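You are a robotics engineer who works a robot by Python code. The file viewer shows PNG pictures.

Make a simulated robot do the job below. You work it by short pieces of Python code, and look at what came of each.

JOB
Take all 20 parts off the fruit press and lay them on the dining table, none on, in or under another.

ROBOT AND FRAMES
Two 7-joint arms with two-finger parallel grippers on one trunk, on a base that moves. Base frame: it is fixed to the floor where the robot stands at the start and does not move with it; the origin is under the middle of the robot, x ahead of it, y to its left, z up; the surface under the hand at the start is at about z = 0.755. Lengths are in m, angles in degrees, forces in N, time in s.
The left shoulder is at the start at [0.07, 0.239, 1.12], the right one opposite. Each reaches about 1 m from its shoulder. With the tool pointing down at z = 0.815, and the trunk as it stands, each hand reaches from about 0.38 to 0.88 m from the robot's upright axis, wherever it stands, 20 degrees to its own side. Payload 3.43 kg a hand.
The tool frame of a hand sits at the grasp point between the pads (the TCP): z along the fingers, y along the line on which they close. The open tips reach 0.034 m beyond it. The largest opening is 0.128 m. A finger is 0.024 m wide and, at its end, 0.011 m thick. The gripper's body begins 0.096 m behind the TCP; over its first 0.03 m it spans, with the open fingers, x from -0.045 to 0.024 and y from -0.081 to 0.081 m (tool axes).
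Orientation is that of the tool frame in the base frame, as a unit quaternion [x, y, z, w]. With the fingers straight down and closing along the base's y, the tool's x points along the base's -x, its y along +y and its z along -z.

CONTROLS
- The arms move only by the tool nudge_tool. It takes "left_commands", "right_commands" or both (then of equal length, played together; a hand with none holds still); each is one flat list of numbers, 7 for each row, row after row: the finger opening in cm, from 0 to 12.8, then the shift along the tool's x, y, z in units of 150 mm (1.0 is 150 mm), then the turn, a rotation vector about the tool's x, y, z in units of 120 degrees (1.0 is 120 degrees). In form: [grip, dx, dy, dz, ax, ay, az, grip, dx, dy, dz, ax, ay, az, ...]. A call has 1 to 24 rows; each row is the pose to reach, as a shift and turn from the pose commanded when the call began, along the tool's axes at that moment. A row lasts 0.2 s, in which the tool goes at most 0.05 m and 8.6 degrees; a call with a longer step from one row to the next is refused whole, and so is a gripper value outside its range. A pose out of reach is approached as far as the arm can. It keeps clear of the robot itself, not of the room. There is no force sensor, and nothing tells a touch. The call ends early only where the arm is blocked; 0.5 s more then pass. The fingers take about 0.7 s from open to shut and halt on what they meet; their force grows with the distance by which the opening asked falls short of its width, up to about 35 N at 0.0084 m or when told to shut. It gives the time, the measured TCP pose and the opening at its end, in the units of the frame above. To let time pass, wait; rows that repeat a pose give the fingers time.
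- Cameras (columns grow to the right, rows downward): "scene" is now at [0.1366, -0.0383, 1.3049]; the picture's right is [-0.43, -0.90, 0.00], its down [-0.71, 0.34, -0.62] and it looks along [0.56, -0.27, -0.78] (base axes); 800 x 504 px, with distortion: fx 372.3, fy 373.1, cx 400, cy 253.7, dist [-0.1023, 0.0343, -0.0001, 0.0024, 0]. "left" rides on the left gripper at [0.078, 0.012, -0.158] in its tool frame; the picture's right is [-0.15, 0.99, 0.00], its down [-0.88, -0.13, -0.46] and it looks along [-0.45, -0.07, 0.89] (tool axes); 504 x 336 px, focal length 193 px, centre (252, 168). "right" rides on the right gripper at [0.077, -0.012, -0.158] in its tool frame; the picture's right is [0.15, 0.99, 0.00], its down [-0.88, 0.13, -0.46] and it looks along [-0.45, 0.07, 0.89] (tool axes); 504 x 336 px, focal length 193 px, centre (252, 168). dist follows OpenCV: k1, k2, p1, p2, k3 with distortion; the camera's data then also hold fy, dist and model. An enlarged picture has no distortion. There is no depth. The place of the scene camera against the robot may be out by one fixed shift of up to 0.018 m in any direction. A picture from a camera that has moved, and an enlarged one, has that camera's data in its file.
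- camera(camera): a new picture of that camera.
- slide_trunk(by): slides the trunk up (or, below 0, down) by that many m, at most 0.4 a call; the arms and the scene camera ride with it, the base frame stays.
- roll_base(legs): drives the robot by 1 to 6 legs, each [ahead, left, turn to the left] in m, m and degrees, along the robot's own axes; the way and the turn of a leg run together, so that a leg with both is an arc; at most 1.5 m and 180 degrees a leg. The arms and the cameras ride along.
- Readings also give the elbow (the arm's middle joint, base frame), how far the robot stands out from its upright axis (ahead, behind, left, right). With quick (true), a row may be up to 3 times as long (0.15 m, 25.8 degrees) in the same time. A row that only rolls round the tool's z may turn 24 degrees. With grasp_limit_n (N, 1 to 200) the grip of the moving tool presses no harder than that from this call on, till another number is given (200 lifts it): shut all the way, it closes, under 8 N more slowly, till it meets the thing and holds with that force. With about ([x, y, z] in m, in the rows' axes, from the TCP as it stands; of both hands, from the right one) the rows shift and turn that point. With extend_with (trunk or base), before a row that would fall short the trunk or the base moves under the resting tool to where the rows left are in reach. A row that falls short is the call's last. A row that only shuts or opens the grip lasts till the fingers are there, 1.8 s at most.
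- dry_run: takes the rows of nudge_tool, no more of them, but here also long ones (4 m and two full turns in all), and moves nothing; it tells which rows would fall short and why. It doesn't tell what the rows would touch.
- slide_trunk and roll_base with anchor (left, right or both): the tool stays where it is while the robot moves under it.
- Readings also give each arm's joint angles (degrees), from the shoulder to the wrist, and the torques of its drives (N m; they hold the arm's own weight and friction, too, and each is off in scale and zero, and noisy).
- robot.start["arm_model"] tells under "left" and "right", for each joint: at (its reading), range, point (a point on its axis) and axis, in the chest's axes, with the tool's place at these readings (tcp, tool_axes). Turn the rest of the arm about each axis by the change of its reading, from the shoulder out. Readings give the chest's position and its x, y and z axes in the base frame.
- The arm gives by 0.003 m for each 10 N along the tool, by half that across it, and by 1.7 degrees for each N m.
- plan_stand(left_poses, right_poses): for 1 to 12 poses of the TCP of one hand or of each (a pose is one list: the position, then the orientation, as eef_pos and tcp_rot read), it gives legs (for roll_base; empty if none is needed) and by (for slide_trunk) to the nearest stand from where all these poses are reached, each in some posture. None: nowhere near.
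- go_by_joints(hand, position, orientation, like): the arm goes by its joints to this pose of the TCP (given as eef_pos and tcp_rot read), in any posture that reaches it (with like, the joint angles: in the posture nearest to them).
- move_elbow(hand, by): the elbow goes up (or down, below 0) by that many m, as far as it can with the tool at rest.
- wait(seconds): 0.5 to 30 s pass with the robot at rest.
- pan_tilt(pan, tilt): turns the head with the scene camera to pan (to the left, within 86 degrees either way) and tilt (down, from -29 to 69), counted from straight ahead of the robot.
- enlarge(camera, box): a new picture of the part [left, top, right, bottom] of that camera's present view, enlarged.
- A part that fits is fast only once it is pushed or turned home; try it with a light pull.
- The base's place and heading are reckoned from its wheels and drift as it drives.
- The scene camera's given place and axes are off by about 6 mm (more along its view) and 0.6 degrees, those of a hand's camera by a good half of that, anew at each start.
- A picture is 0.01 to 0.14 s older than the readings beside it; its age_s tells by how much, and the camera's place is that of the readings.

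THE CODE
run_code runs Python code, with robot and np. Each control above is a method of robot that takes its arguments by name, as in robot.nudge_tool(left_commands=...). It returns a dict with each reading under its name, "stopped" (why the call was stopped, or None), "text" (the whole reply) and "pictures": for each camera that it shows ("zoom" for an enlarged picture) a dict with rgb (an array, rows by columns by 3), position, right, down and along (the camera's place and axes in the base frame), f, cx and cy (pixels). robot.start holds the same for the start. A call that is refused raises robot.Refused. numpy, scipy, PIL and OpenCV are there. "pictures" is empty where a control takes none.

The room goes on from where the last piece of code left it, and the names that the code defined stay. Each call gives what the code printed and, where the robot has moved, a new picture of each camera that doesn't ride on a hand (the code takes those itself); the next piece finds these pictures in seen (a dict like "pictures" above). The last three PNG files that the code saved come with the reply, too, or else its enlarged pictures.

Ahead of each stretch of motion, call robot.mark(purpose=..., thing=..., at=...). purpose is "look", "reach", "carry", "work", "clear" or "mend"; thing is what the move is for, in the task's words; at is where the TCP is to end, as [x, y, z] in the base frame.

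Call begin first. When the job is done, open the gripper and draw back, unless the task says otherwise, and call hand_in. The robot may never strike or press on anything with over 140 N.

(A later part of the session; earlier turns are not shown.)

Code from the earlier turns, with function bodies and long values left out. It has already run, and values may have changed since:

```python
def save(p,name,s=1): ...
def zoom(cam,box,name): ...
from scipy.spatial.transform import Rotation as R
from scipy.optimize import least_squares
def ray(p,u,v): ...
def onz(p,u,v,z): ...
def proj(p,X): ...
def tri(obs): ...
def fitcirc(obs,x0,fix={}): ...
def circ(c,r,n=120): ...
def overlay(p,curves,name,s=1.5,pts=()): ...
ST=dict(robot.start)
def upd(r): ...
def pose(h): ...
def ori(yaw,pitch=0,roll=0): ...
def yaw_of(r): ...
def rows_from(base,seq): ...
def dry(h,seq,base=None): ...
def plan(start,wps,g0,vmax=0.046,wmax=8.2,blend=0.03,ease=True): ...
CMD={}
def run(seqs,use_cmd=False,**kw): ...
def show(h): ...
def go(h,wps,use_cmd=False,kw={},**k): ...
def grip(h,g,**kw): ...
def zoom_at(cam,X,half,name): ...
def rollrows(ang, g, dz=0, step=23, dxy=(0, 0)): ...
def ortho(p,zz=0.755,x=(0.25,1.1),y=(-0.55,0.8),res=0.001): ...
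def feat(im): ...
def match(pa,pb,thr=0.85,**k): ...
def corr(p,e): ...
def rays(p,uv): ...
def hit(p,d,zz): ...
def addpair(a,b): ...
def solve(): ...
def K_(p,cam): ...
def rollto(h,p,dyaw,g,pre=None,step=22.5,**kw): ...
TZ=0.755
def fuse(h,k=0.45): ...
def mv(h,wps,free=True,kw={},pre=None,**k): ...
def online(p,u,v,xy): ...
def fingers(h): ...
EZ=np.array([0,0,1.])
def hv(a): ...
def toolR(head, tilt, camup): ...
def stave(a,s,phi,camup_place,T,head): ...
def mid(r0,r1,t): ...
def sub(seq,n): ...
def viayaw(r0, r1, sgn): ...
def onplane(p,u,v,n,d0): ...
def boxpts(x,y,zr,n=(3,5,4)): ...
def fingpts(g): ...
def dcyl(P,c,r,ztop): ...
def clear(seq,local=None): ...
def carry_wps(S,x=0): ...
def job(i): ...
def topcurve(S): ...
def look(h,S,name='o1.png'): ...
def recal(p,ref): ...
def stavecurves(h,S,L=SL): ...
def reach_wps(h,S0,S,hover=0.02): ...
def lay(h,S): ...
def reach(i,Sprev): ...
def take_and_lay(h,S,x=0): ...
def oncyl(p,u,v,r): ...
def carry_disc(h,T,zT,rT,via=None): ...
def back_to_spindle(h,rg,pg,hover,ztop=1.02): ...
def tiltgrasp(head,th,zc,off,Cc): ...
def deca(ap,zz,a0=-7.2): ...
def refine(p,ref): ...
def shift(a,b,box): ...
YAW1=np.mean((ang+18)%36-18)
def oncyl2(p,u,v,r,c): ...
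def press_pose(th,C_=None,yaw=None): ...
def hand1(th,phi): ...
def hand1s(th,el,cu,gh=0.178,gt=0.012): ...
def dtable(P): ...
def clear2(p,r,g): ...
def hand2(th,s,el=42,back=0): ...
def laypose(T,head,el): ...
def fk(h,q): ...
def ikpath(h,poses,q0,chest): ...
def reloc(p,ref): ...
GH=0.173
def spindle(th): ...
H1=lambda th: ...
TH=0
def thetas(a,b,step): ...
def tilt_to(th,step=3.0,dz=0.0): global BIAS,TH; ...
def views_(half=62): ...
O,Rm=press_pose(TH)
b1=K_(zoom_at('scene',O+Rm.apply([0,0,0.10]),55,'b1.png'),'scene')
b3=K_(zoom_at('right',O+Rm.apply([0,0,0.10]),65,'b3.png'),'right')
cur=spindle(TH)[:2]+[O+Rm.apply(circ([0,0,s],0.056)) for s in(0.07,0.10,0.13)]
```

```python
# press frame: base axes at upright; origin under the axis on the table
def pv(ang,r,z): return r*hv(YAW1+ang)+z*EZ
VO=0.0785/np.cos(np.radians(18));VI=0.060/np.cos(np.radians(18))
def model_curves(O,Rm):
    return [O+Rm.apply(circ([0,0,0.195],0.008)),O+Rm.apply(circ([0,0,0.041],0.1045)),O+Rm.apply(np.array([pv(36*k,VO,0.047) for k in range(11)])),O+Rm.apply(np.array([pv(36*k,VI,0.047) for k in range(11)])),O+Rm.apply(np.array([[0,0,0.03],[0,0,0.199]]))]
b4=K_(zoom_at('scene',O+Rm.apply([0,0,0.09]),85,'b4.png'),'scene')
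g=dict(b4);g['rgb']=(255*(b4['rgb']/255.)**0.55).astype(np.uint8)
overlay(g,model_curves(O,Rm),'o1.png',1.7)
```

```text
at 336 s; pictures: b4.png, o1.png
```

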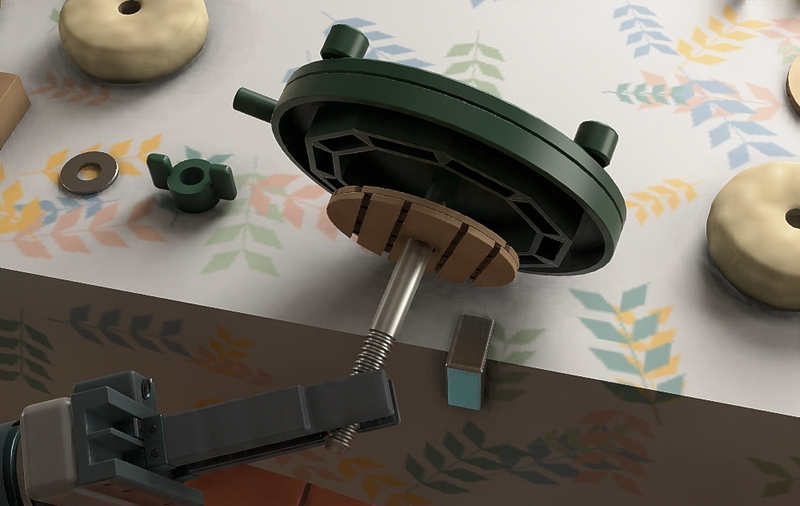

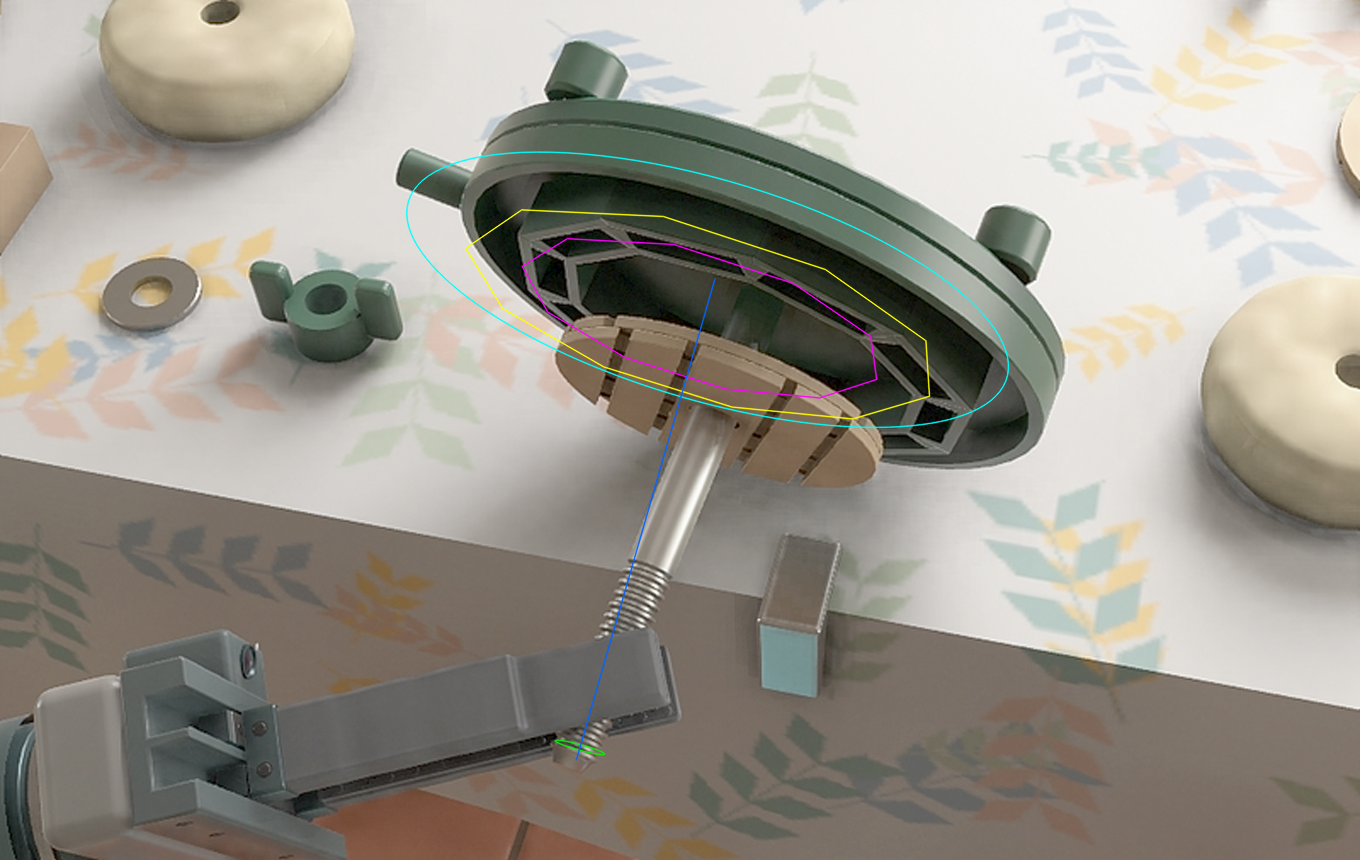

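```python
def fitpress(obs,th,s=1.0):
    O,Rm=press_pose(th)
    def ps(v): return O+v[:3],R.from_rotvec(v[3:])*Rm
    def res(v):
        o,r_=ps(v);out=[proj(p,o+r_.apply(X))[0]-(np.array(uv)+0.5)/sc+0.5 for p,sc,X,uv in obs]
        low=min((o+r_.apply(np.vstack([circ([0,0,0.041],0.1045),circ([0,0,0.019],0.1045)]+[circ(pv(a,0.1,0),0.01,12) for a in(45,135,225,315)])))[:,2])
        return np.concatenate(out+[[(low-TZ)/0.001]])
    s_=least_squares(res,np.zeros(6),x_scale=0.01);o,r_=ps(s_.x);ax=r_.apply(EZ)
    head=np.degrees(np.arctan2(-ax[1],-ax[0]));t=np.degrees(np.arccos(ax[2]))
    tw=(R.from_rotvec(np.cross(EZ,hv(180+head))*np.radians(t)).inv()*r_).as_rotvec()
    print('res',np.abs(s_.fun).max().round(1),'tilt %.1f heading %.1f upright-yaw %.1f'%(t,head,YAW1+np.degrees(tw[2])),'O',o,'grip',o+r_.apply([0,0,GH]))
    p,rr=pose('left');A=rr.inv().apply(o+r_.apply([0,0,GH])-p);print('grip in tool',A,'axis in tool',rr.inv().apply(ax))
    return o,r_,t,head
obs=[(b4,1.7,pv(36*k,VO,0.047),uv) for k,uv in[(0,(748,259)),(1,(604,219)),(2,(520,231)),(3,(520,285)),(-1,(888,334)),(-2,(972,412)),(-3,(950,453))]]+[(b4,1.7,np.array([0,0,0.199]),(571,764))]
Of,Rf,tf,hf=fitpress(obs,TH)
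overlay(b3,model_curves(Of,Rf)+[Of+Rf.apply(circ([0,0,0.076],0.056))],'o2.png',2)
overlay(g,model_curves(Of,Rf)+[Of+Rf.apply(circ([0,0,0.076],0.056))],'o1.png',1.5)
```

```text
res 5.7 tilt 110.7 heading -16.7 upright-yaw -29.1 O [0.4192 0.0496 0.8659] grip [0.2642 0.0961 0.8049]
grip in tool [0.0003 0.0015 0.0097] axis in tool [ 0.8362  0.0102 -0.5483]
at 336 s; pictures: o2.png, o1.png
```

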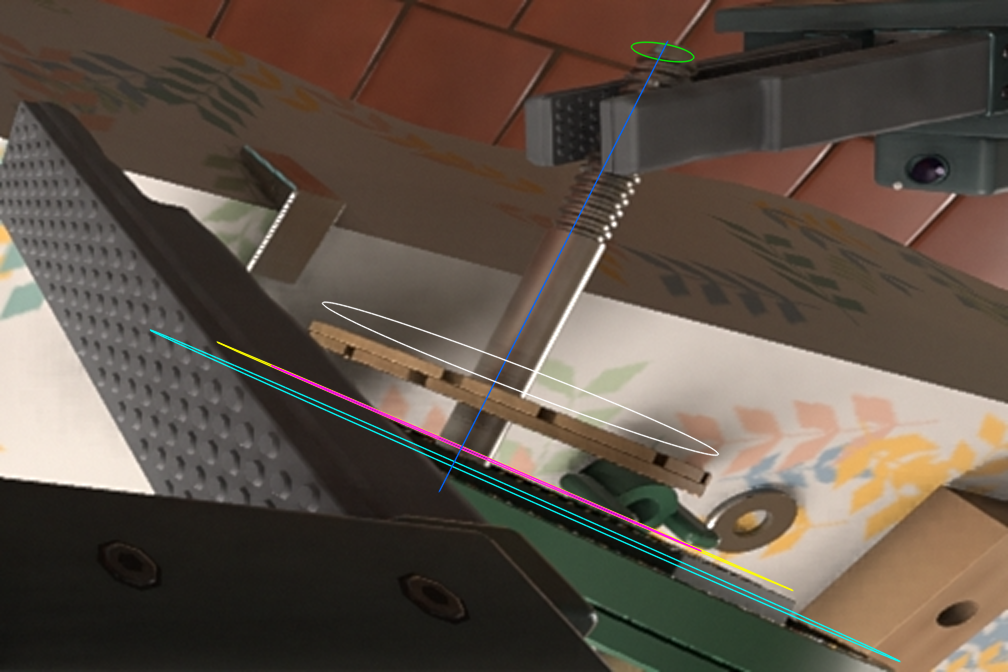

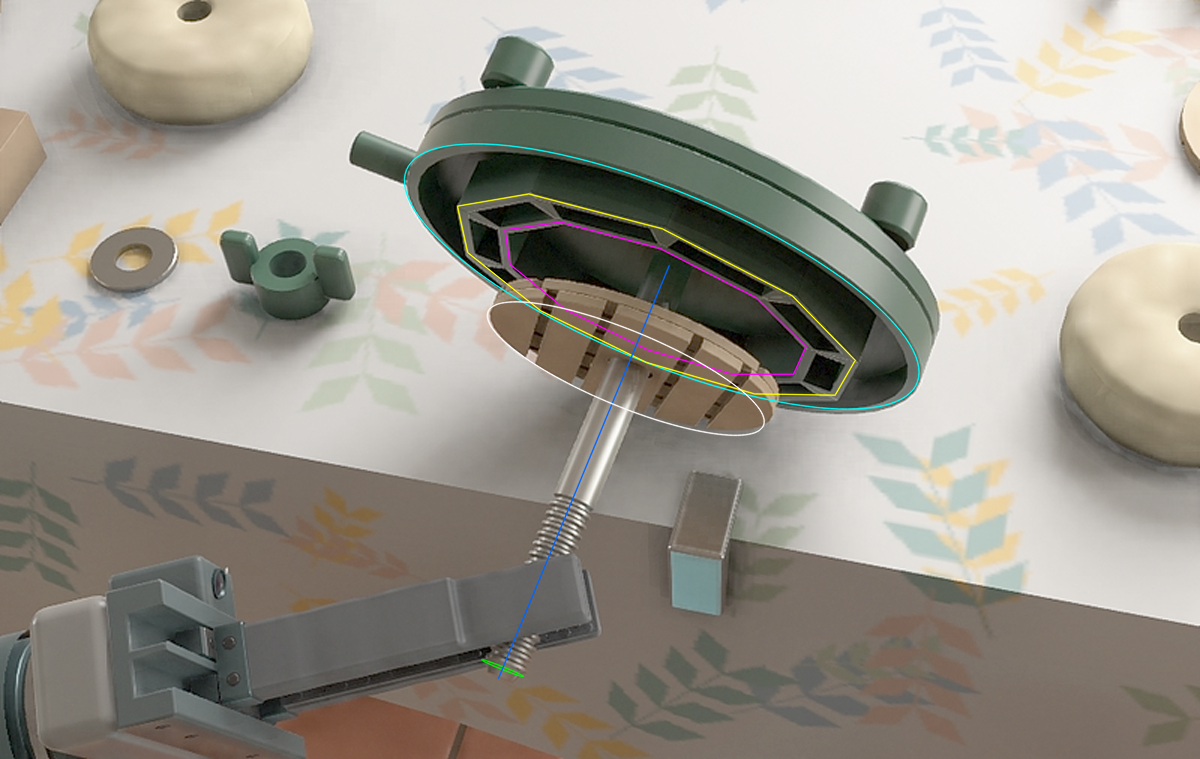

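```python
def Rpress(th,psi,tw): return R.from_rotvec(np.cross(EZ,hv(180+psi))*np.radians(th))*R.from_euler('z',psi-YAW1+tw,degrees=True)
def Gpt(th,C_=None,psi=None):
    O,Rm=press_pose(th,C_,psi);return O+Rm.apply([0,0,GH])
def centre_from(Gw,th,psi): return (Gw-Gpt(th,np.zeros(2),psi))[:2]
p,r_=pose('left');Gf=Of+Rf.apply([0,0,GH])
GL=r_.inv().apply(Gf-p);RL=Rf.inv()*CMD['left'][1]
def H1g(Gw,Rm): r=Rm*RL;return Gw-r.apply(GL),r
psi0,tw0=hf,-12.4
Cf=centre_from(Gf,tf,psi0);print('would stand at',Cf,'G',Gf,Gpt(tf,Cf,psi0),'plan',Gpt(110))
seq=[]
for t in thetas(tf,79,2.2):
    lam=float(np.clip((94-t)/(94-79),0,1));lam=lam*lam*(3-2*lam)
    Gw=(1-lam)*Gpt(t,Cf,psi0)+lam*Gpt(t)
    seq.append((*H1g(Gw,Rpress(t,psi0+lam*(YAW1-psi0),tw0*(1-lam))),0.0))
print(seq[0][0]-CMD['left'][0],np.degrees((seq[0][1]*CMD['left'][1].inv()).magnitude()),len(seq),max(np.degrees((a[1]*b[1].inv()).magnitude()) for a,b in zip(seq[1:],seq[:-1])))
H1=lambda th:H1g(Gpt(th),Rpress(th,YAW1,0))
print([clear2(p,r,0.016)[0] for p,r,_ in seq])
print(dry('left',sub(seq,8)+[(*H1(t),0) for t in np.linspace(72,0,10)],CMD['left'])['text'])
for o in ikpath('left',[s[:2] for s in sub(seq,4)]+[H1(t) for t in(60,40,20,0)],ST['left_joint angles'],np.array(ST['chest position'])): print(o)
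```

```text
would stand at [0.5453 0.0118] G [0.2642 0.0961 0.8049] [0.2642 0.0961 0.8062] plan [0.2668 0.0953 0.8081]
[-0.0018  0.0004  0.0028] 1.0555334685922821 16 3.7070254424892375
[np.float64(54.0), np.float64(55.0), np.float64(56.0), np.float64(56.0), np.float64(56.0), np.float64(56.0), np.float64(57.0), np.float64(58.0), np.float64(59.0), np.float64(61.0), np.float64(63.0), np.float64(66.0), np.float64(68.0), np.float64(71.0), np.float64(73.0), np.float64(74.0)]
every row is in reach
(array([ -2.,  39., -23., 115., 132., -41., -19.]), 0.0, array([-0.1 ,  0.5 ,  0.77]))
(array([  5.,  47., -30., 121., 126., -30.,   0.]), 0.02, array([-0.06,  0.54,  0.81]))
(array([ 14.,  52., -39., 125., 123., -21.,  19.]), 0.02, array([-0.02,  0.57,  0.85]))
(array([ 22.,  55., -48., 127., 125.,  -8.,  32.]), 0.02, array([0.  , 0.58, 0.88]))
(array([ 69.,  60., -92., 126., 143.,   2.,  48.]), 0.08, array([0.11, 0.59, 1.03]))
(array([  93.,   52., -110.,  115.,  147.,   -8.,   74.]), 0.03, array([0.17, 0.56, 1.12]))
(array([  97.,   42., -109.,   95.,  150.,  -28.,   92.]), 0.01, array([0.22, 0.51, 1.15]))
(array([  92.,   30., -104.,   68.,  153.,  -53.,  103.]), 0.02, array([0.27, 0.43, 1.13]))
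at 336 s; pictures: scene
```

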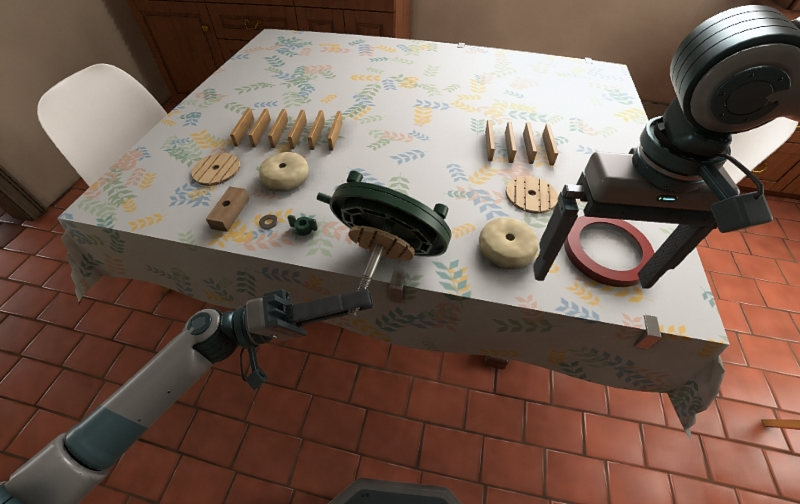

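```python
robot.mark(purpose='work',thing='fruit press',at=seq[-1][0].tolist())
d0=CMD['left'][0]-seq[0][0]
seq=[(p+d0*max(0,1-(i+1)/4)+[0,0,-0.001],r,g) for i,(p,r,g) in enumerate(seq)]
run({'left':seq},True);TH=79
show('left');p,r_=pose('left');print('   off',(p-CMD['left'][0]).round(4),'rot off',np.degrees((r_*CMD['left'][1].inv()).as_rotvec()).round(1),'elbow',ST['left_elbow'])
def seepress():
    O,Rm=press_pose(TH)
    b4=K_(zoom_at('scene',O+Rm.apply([0,0,0.08]),70,'b4.png'),'scene');g=dict(b4);g['rgb']=(255*(b4['rgb']/255.)**0.55).astype(np.uint8)
    b3=K_(zoom_at('right',O+Rm.apply([0,0,0.09]),70,'b3.png'),'right')
    cur=model_curves(O,Rm)+[O+Rm.apply(circ([0,0,SR+0.004],0.056))]
    overlay(b3,cur,'o2.png',2);overlay(g,cur,'o1.png',1.7);return b4,g,b3
SR=0.069
b4,g,b3=seepress()
```

```text
left t 339.7 [0.3092 0.0958 0.8866] yaw 117.6 zt [ 0.411 -0.911  0.017] w 0.0157 q [23.0, 56.0, -48.3, 127.8, 126.4, -8.7, 32.1] tau [12.47, 12.09, 7.87, 1.26, -0.04, 2.08, -0.37]
   off [-0.004  -0.0004 -0.0005] rot off [ 0.2  0.9 -1.3] elbow [-0.0131, 0.5778, 0.8829]
at 340 s; pictures: scene, b3.png, o2.png, o1.png
```

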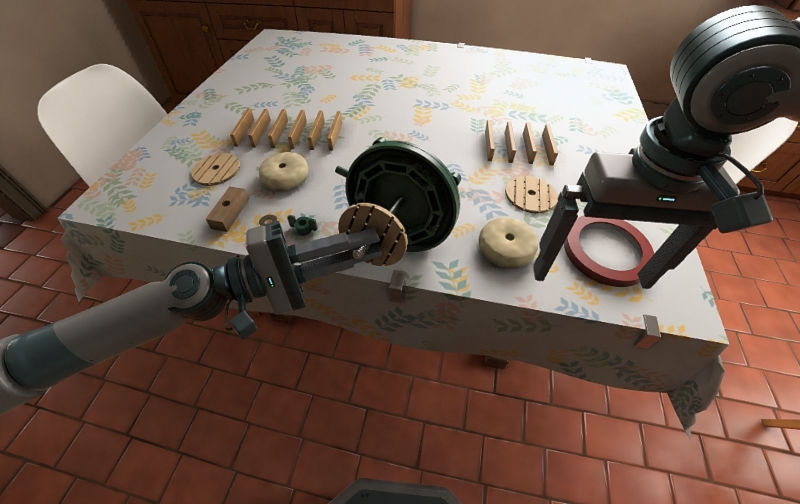

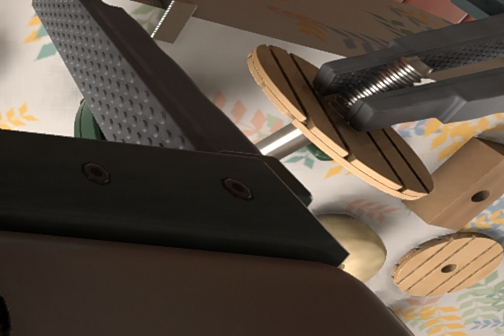

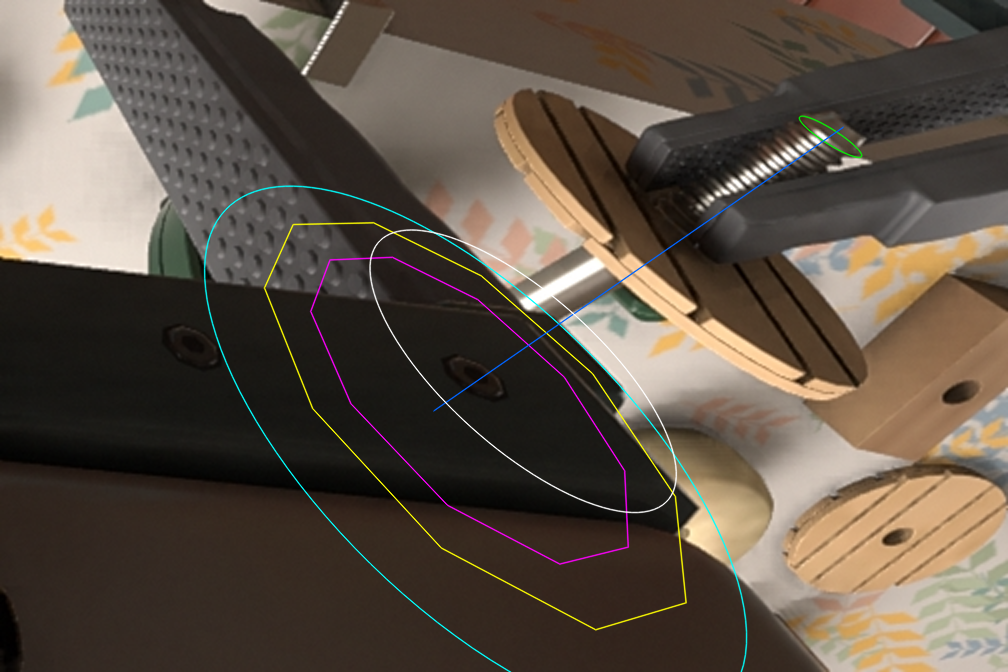

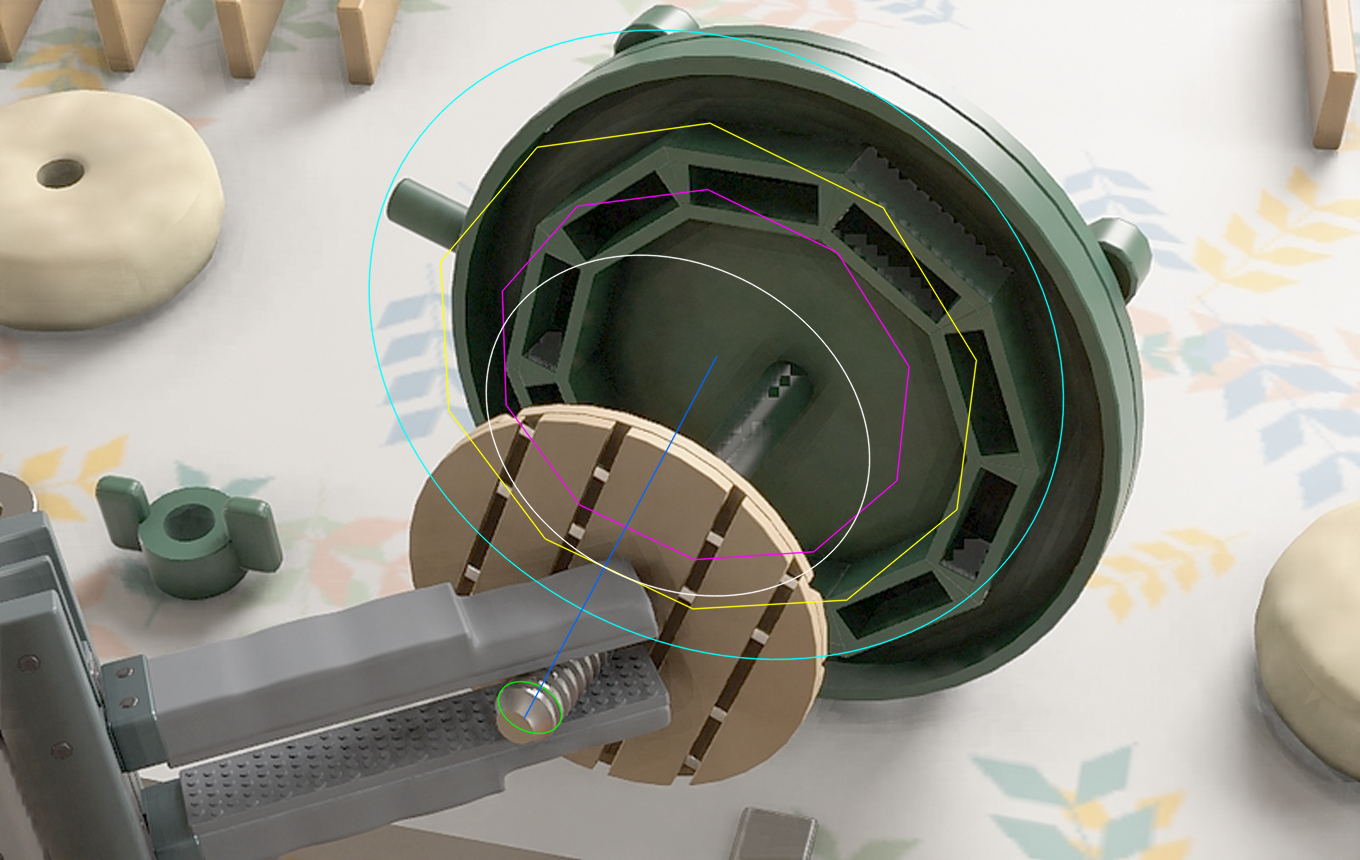

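```python
obs=[(b4,1.7,pv(a,VO,0.047),uv) for a,uv in[(72,(538,226)),(108,(505,356)),(36,(667,147)),(0,(845,182)),(-36,(990,318)),(-72,(1040,468)),(-108,(985,600)),(-144,(840,655))]]+[(b4,1.7,np.array([0,0,0.199]),(520,723)),(b3,2,np.array([0,0,0.199]),(843,129))]
Of,Rf,tf,hf=fitpress(obs,TH)
overlay(b3,model_curves(Of,Rf)+[Of+Rf.apply(circ([0,0,0.150],0.056))],'o2.png',2)
overlay(g,model_curves(Of,Rf)+[Of+Rf.apply(circ([0,0,0.150],0.056))],'o1.png',1.5)
print(centre_from(Of+Rf.apply([0,0,GH]),tf,hf))
```

```text
res 6.8 tilt 78.1 heading -17.2 upright-yaw -29.5 O [0.4762 0.0348 0.8495] grip [0.3145 0.0849 0.8851]
grip in tool [-0.0008  0.0015  0.0121] axis in tool [ 0.7642 -0.0055 -0.645 ]
[0.544  0.0137]
at 340 s; pictures: o2.png, o1.png
```

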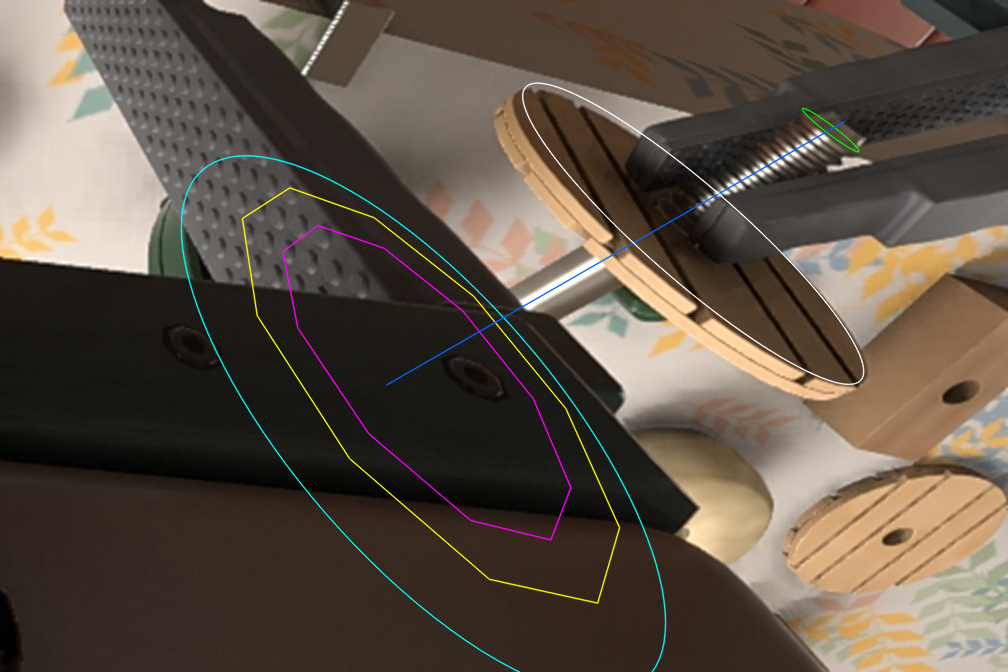

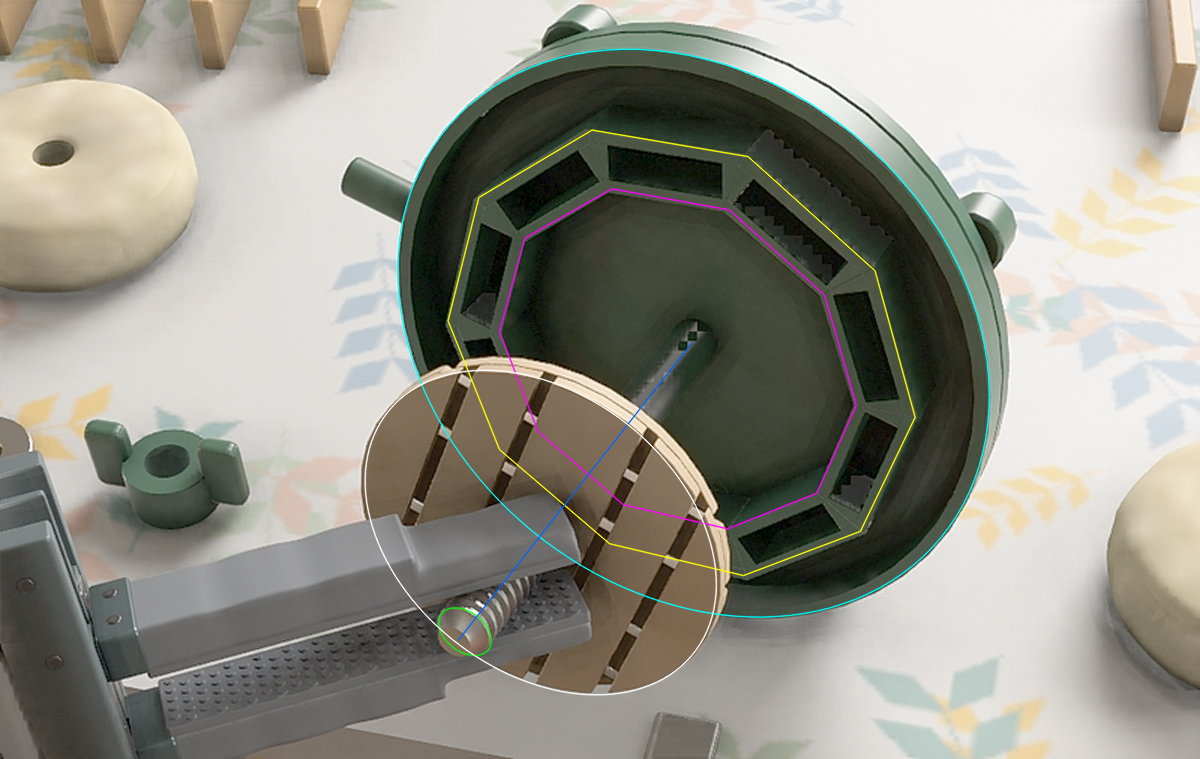

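```python
Gf=Of+Rf.apply([0,0,GH]);th0,psi0=tf,hf
Cf=centre_from(Gf,th0,psi0);K2=Cf+0.1112*hv(180+psi0)[:2]   # contact point of the rim
def track(th,psi):
    Cc=K2-0.1112*hv(180+psi)[:2];O,Rm=press_pose(th,Cc,psi)
    return O+Rm.apply([0,0,GH]),Rm,Cc
def H2g(Gw,Rm,psi,s,el,side=0.0):
    r=toolR(psi+90,90-el,True);zt=r.as_matrix()[:,2]
    return Gw+Rm.apply((s-GH)*EZ-0.021*zt+side*hv(psi-90)),Rm*r
def H1n(Gw,Rm,psi,el):
    r=Rm*toolR(psi-90,90-el,True);return Gw-r.apply([0,0.001,0.011]),r
G0,R0_,_=track(th0,psi0);print(G0-Gf)
for el in(38,40,42): print(el,np.degrees((H1n(G0,R0_,psi0,el)[1].inv()*CMD['left'][1]).as_rotvec()))
# rack height along the spindle, from the rim seen by two cameras
def rackfit(obs):
    def res(v):
        c=Of+Rf.apply([v[3],v[4],v[0]]);Rr=Rf*R.from_rotvec([v[1],v[2],0]);n=Rr.apply(EZ);out=[]
        for p,sc,uv in obs:
            o,d=ray(p,*((np.array(uv)+0.5)/sc-0.5));X=o+d*np.dot(c-o,n)/np.dot(d,n);out.append((np.linalg.norm(X-c)-0.0562)*1000)
        return out+[v[3]/0.002,v[4]/0.002]
    s=least_squares(res,[0.15,0,0,0,0],x_scale=0.01);print('rack top s %.4f tilt'%s.x[0],np.degrees(s.x[1:3]),s.x[3:],np.abs(s.fun).max());return s.x
v=rackfit([(b4,1.7,q) for q in[(409,540),(440,455),(570,417),(680,450),(770,530),(816,660),(790,735),(660,785),(620,778)]]+[(b3,2,q) for q in[(520,91),(512,125),(560,195),(650,275),(760,352),(850,387),(864,365),(810,270),(600,112)]])
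SR=v[0]-0.004
chest=np.array(ST['chest position'])
def erect(el2,psi1=-7,el1=(40,26),step=2.4,t1=0):
    L=[];Rr=[]
    for t in thetas(th0,t1,step):
        lam=float(np.clip((th0-t)/22,0,1));lam=lam*lam*(3-2*lam);psi=psi0+lam*(psi1-psi0)
        Gw,Rm,Cc=track(t,psi);L.append((*H1n(Gw,Rm,psi,el1[0]+lam*(el1[1]-el1[0])),0.0));Rr.append((*H2g(Gw,Rm,psi,SR,el2),0.0))
    return L,Rr,Cc
for el2 in(25,30,35,40):
    L,Rr,Cc=erect(el2);q0,s0=CMD['right'];q1,s1_=H2g(G0,R0_,psi0,SR,el2,0.085)
    pre=[(q0+(q1-q0)*t,mid(s0,s1_,t),0.128) for t in(.2,.4,.6,.8,1)]+[(*H2g(G0,R0_,psi0,SR,el2,sd),0.128) for sd in(0.04,0)]
    r=robot.dry_run(left_commands=rows_from(CMD['left'],[(*CMD['left'],0)]*7+sub(L,14)),right_commands=rows_from(CMD['right'],pre+[(p,r,0.112) for p,r,_ in sub(Rr,14)]))
    o=ikpath('right',[x[:2] for x in pre+sub(Rr,5)],ST['right_joint angles'],chest)
    print(el2,Cc,r['text'][:200]);print('    ',[x[0][4] for x in o],o[6][2],o[-1][2])
print([(x[0][4],x[0][5]) for x in ikpath('left',[x[:2] for x in sub(L,10)],ST['left_joint angles'],chest)])
```

```text
[-0.      0.      0.0039]
38 [ 9.7698 -3.3542 -6.1357]
40 [ 9.6601 -1.361  -6.3045]
42 [ 9.5484  0.6323 -6.4721]
rack top s 0.1484 tilt [ 4.0054 -0.3699] [-0.0006  0.0004] 1.810201066561802
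25 [0.5482 0.0331] every row is in reach
     [np.float64(-83.0), np.float64(-100.0), np.float64(-130.0), np.float64(-161.0), np.float64(-164.0), np.float64(-162.0), np.float64(-162.0), np.float64(-158.0), np.float64(-129.0), np.float64(-119.0), np.float64(-107.0), np.float64(-100.0)] [-0.01 -0.32  0.71] [ 0.23 -0.3   0.87]
30 [0.5482 0.0331] every row is in reach
     [np.float64(-84.0), np.float64(-103.0), np.float64(-132.0), np.float64(-163.0), np.float64(-164.0), np.float64(-164.0), np.float64(-164.0), np.float64(-161.0), np.float64(-137.0), np.float64(-128.0), np.float64(-118.0), np.float64(-111.0)] [-0.06 -0.25  0.69] [ 0.23 -0.26  0.86]
35 [0.5482 0.0331] right hand would fall short: row 3, 4, 5, 7, 8 (row 3: joint 4 at its end (1 is at the shoulder); short by 0.005 m and 2.0 degrees; another posture of the arm reaches the last pose; with extend_with t
     [np.float64(-85.0), np.float64(-107.0), np.float64(-133.0), np.float64(-164.0), np.float64(-164.0), np.float64(-164.0), np.float64(-164.0), np.float64(-164.0), np.float64(-146.0), np.float64(-138.0), np.float64(-128.0), np.float64(-120.0)] [-0.12 -0.14  0.7 ] [ 0.24 -0.23  0.87]
40 [0.5482 0.0331] right hand would fall short: row 3, 4, 5, 6, 7, 8, 9, 10 (row 3: joint 4 at its end (1 is at the shoulder); short by 0.019 m and 9.0 degrees; another posture of the arm reaches the last pose; with ext
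     [np.float64(-86.0), np.float64(-110.0), np.float64(-134.0), np.float64(-164.0), np.float64(-164.0), np.float64(-164.0), np.float64(-164.0), np.float64(-164.0), np.float64(-155.0), np.float64(-146.0), np.float64(-135.0), np.float64(-126.0)] [-0.15 -0.06  0.73] [ 0.25 -0.21  0.88]
[(np.float64(90.0), np.float64(-16.0)), (np.float64(90.0), np.float64(-24.0)), (np.float64(96.0), np.float64(-29.0)), (np.float64(101.0), np.float64(-35.0)), (np.float64(105.0), np.float64(-42.0)), (np.float64(109.0), np.float64(-48.0)), (np.float64(113.0), np.float64(-55.0)), (np.float64(117.0), np.float64(-62.0)), (np.float64(120.0), np.float64(-68.0)), (np.float64(122.0), np.float64(-75.0))]
at 340 s; pictures: scene
```

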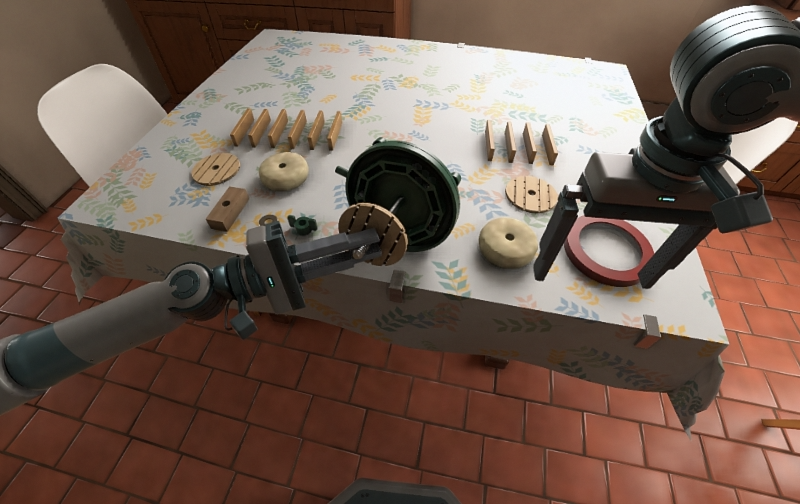

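```python
HULL=np.vstack([np.array([pv(180+12.3+12+24*k,0.1045,zz) for k in range(15) for zz in(0.019,0.041)])]+[circ(pv(a,0.1,0),0.01,25) for a in(45,135,225,315)])
def ground(O,Rm):
    O=O.copy();O[2]+=TZ-(O+Rm.apply(HULL))[:,2].min();return O
Rs=Rpress(th0,psi0,-12.3);Os=Gf-Rs.apply([0,0,GH]);print('model low',ground(Os,Rs)-Os)
P=Os+Rs.apply(HULL);Kc=P[np.argsort(P[:,2])[:2]].mean(0);print('contact',Kc)
def swung(d):
    Q=R.from_euler('z',d,degrees=True);return Kc+Q.apply(Os-Kc),Q*Rs
def rolldown(O,Rm,th_start):
    out={};dz=O[2]-ground(O,Rm)[2];O=ground(O,Rm)
    for t in np.arange(th_start,-0.05,-0.1):
        t=max(t,0);dl=12.3*np.clip((t-37)/(60-37),0,1)
        dn=np.sin(np.radians(t))*hv(YAW1+180+dl)-np.cos(np.radians(t))*EZ   # body direction that points down
        w=Rm.apply(dn);ax=np.cross(w,-EZ);Q=R.from_rotvec(ax)
        P=O+Rm.apply(HULL);k=P[P[:,2]<P[:,2].min()+3e-4].mean(0)
        O=k+Q.apply(O-k);Rm=Q*Rm;O=ground(O,Rm);out[round(t,1)]=(O+[0,0,dz*np.clip((t-45)/30,0,1)],Rm)
    return out
pL,rL=CMD['left'];pm=pose('left')[0]
GLp=Rs.inv().apply(pm+[0.0015,0,0]-Os);RLp=Rs.inv()*rL
def H1r(O,Rm,de=0):
    G=O+Rm.apply([0,0,GH]);r=Rm*RLp;Q=R.from_rotvec(r.as_matrix()[:,1]*np.radians(de))
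    return G+Q.apply(O+Rm.apply(GLp)-G),Q*r
def H2r(O,Rm,s,el,side=0.0,az=12.3):
    r=toolR(YAW1+az+90,90-el,True);zt=r.as_matrix()[:,2]
    return O+Rm.apply(s*EZ-0.021*zt+side*hv(YAW1+az-90)),Rm*r
for d in(14,20):
    TR=rolldown(*swung(d),round(th0,1));Oe,Re=TR[0.0];print('swing',d,'ends at',Oe,'yaw',YAW1+np.degrees(Re.as_rotvec()[2]))
    ths=[round(t,1) for t in np.linspace(round(th0,1),0,12)]
    Lp=[H1r(*swung(d*t)) for t in(.5,1)]+[H1r(*TR[t]) for t in ths]
    print('  left',[(int(x[0][4]),int(x[0][5])) for x in ikpath('left',Lp,ST['left_joint angles'],chest)])
    for el2 in(35,42):
        q0,s0=CMD['right'];q1,s1_=H2r(*swung(d),SR,el2,0.085)
        pre=[(q0,s0)]*2+[(q0+(q1-q0)*t,mid(s0,s1_,t)) for t in(.2,.4,.6,.8,1)]+[H2r(*swung(d),SR,el2,sd) for sd in(0.04,0)]
        Rp=pre+[H2r(*TR[t],SR,el2) for t in ths];Lq=Lp[:2]+[Lp[1]]*7+Lp[2:]
        r=robot.dry_run(left_commands=rows_from(CMD['left'],[(*x,0) for x in Lq]),right_commands=rows_from(CMD['right'],[(*x,0.12) for x in Rp]))
        o=ikpath('right',Rp[2:],ST['right_joint angles'],chest)
        print('  ',el2,r['text'][:200]);print('    ',[int(x[0][4]) for x in o],o[6][2],o[-1][2])
print([ (t,(TR[t][0]+TR[t][1].apply([0,0,GH])).round(3).tolist()) for t in ths])
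```

```text
model low [0.     0.     0.0016]
contact [0.4383 0.0465 0.7534]
swing 14 ends at [0.549 0.047 0.755] yaw -11.309584444768905
  left [(131, 11), (136, 26), (136, 26), (149, 30), (160, 32), (164, 31), (164, 25), (163, 19), (161, 12), (158, 6), (154, -3), (150, -12), (148, -23), (146, -34)]
   35 every row is in reach
     [-81, -95, -120, -151, -164, -161, -161, -157, -151, -145, -139, -135, -129, -123, -117, -111, -106, -101, -97] [ 0.04 -0.41  0.75] [ 0.27 -0.29  0.92]
   42 every row is in reach
     [-83, -100, -129, -160, -164, -164, -164, -161, -157, -153, -149, -146, -141, -134, -128, -122, -116, -111, -106] [-0.02 -0.33  0.71] [ 0.27 -0.27  0.93]
swing 20 ends at [0.5484 0.0586 0.755 ] yaw -5.3095844447688645
  left [(135, 17), (140, 37), (139, 37), (152, 42), (163, 44), (164, 43), (164, 37), (164, 30), (164, 23), (163, 16), (159, 7), (154, -3), (150, -15), (148, -26)]
   35 every row is in reach
     [-80, -89, -107, -136, -152, -152, -152, -150, -143, -136, -130, -125, -119, -112, -106, -100, -94, -90, -86] [ 0.06 -0.46  0.79] [ 0.28 -0.3   0.96]
   42 every row is in reach
     [-82, -95, -119, -150, -164, -162, -161, -158, -151, -145, -140, -135, -129, -123, -117, -111, -106, -101, -97] [ 0.04 -0.42  0.76] [ 0.29 -0.28  0.96]
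[(np.float64(78.1), [0.309, 0.04, 0.885]), (np.float64(71.0), [0.326, 0.041, 0.9]), (np.float64(63.9), [0.345, 0.042, 0.915]), (np.float64(56.8), [0.366, 0.047, 0.926]), (np.float64(49.7), [0.387, 0.057, 0.934]), (np.float64(42.6), [0.41, 0.065, 0.939]), (np.float64(35.5), [0.433, 0.069, 0.943]), (np.float64(28.4), [0.457, 0.067, 0.946]), (np.float64(21.3), [0.48, 0.065, 0.945]), (np.float64(14.2), [0.504, 0.063, 0.943]), (np.float64(7.1), [0.526, 0.061, 0.937]), (np.float64(0.0), [0.548, 0.059, 0.928])]
at 340 s; pictures: scene
```

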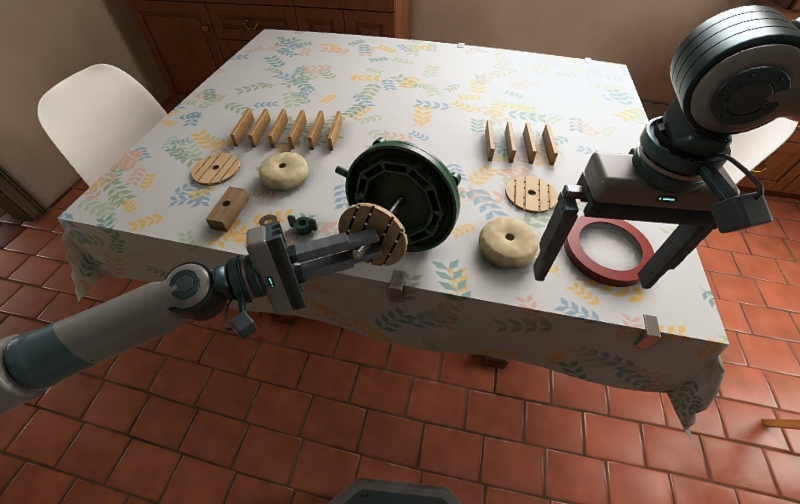

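```python
D_=17
Ow,Rw=swung(D_);TR=rolldown(Ow,Rw,round(th0,1));ths=[round(t,1) for t in np.linspace(round(th0,1),0,12)]
de=min((-15,15),key=lambda e:(H1r(Ow,Rw,e)[1].inv()*rL).magnitude())
Lp=[H1r(*swung(D_*t),de*t) for t in(.5,1)]+[H1r(*TR[t],de) for t in ths]
print(de,[(int(x[0][4]),int(x[0][5])) for x in ikpath('left',Lp,ST['left_joint angles'],chest)])
print(dry('left',[(*x,0) for x in Lp],CMD['left'])['text'])
print([clear2(*x,0.016)[0] for x in Lp])
seq=[(*H1r(*swung(D_*t),de*t),0.0) for t in thetas(0,1,0.14)]
print(seq[0][0]-pL,seq[-1][0])
d0=pL-H1r(*swung(0))[0];seq=[(p+d0*max(0,1-(i+1)/4),r,g) for i,(p,r,g) in enumerate(seq)]
robot.mark(purpose='work',thing='fruit press',at=seq[-1][0].tolist())
run({'left':seq},True)
def status():
    for hh in('left','right'):
        show(hh);p,r_=pose(hh);print('   off',(p-CMD[hh][0]).round(4),'rot off',np.degrees((r_*CMD[hh][1].inv()).as_rotvec()).round(1),'elbow',ST[hh+'_elbow'])
status()
def seepress(O,Rm,s):
    b4=K_(zoom_at('scene',O+Rm.apply([0,0,0.08]),70,'b4.png'),'scene');g=dict(b4);g['rgb']=(255*(b4['rgb']/255.)**0.55).astype(np.uint8)
    b3=K_(zoom_at('right',O+Rm.apply([0,0,s]),75,'b3.png'),'right')
    cur=model_curves(O,Rm)+[O+Rm.apply(circ([0,0,s+0.004],0.056))]
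    overlay(b3,cur+fingers('right'),'o2.png',2);overlay(g,cur,'o1.png',1.7);return b4,g,b3
b4,g,b3=seepress(Ow,Rw,SR)
```

```text
15 [(123, -4), (121, 0), (120, 0), (131, 8), (140, 11), (144, 10), (145, 6), (146, 2), (146, -2), (145, -4), (144, -9), (143, -15), (142, -23), (142, -30)]
every row is in reach
[np.float64(75.0), np.float64(73.0), np.float64(73.0), np.float64(79.0), np.float64(88.0), np.float64(97.0), np.float64(103.0), np.float64(105.0), np.float64(103.0), np.float64(110.0), np.float64(117.0), np.float64(124.0), np.float64(130.0), np.float64(134.0)]
[-0.0032 -0.0027 -0.0005] [0.3044 0.0578 0.8858]
left t 342.0 [0.3026 0.0642 0.8848] yaw 134.2 zt [ 0.472 -0.878  0.079] w 0.0158 q [25.3, 52.6, -56.2, 129.8, 122.2, 2.3, 31.1] tau [13.38, 7.0, 5.98, 4.37, -0.33, 0.77, -0.43]
   off [-0.0018  0.0064 -0.001 ] rot off [0.3 1.3 0.2] elbow [0.0046, 0.5632, 0.8688]
right t 342.0 [ 0.259  -0.223   0.9601] yaw -0.0 zt [ 0.004 -0.004 -1.   ] w 0.1278 q [122.6, 48.1, -113.8, 132.8, -74.7, 76.9, -101.4] tau [19.2, -4.84, 7.22, -5.1, -0.08, 0.24, -0.11]
   off [ 0.0012  0.0003 -0.0005] rot off [-0.1 -0.  -0. ] elbow [0.1332, -0.5389, 1.2722]
at 342 s; pictures: scene, b3.png, o2.png, o1.png
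```

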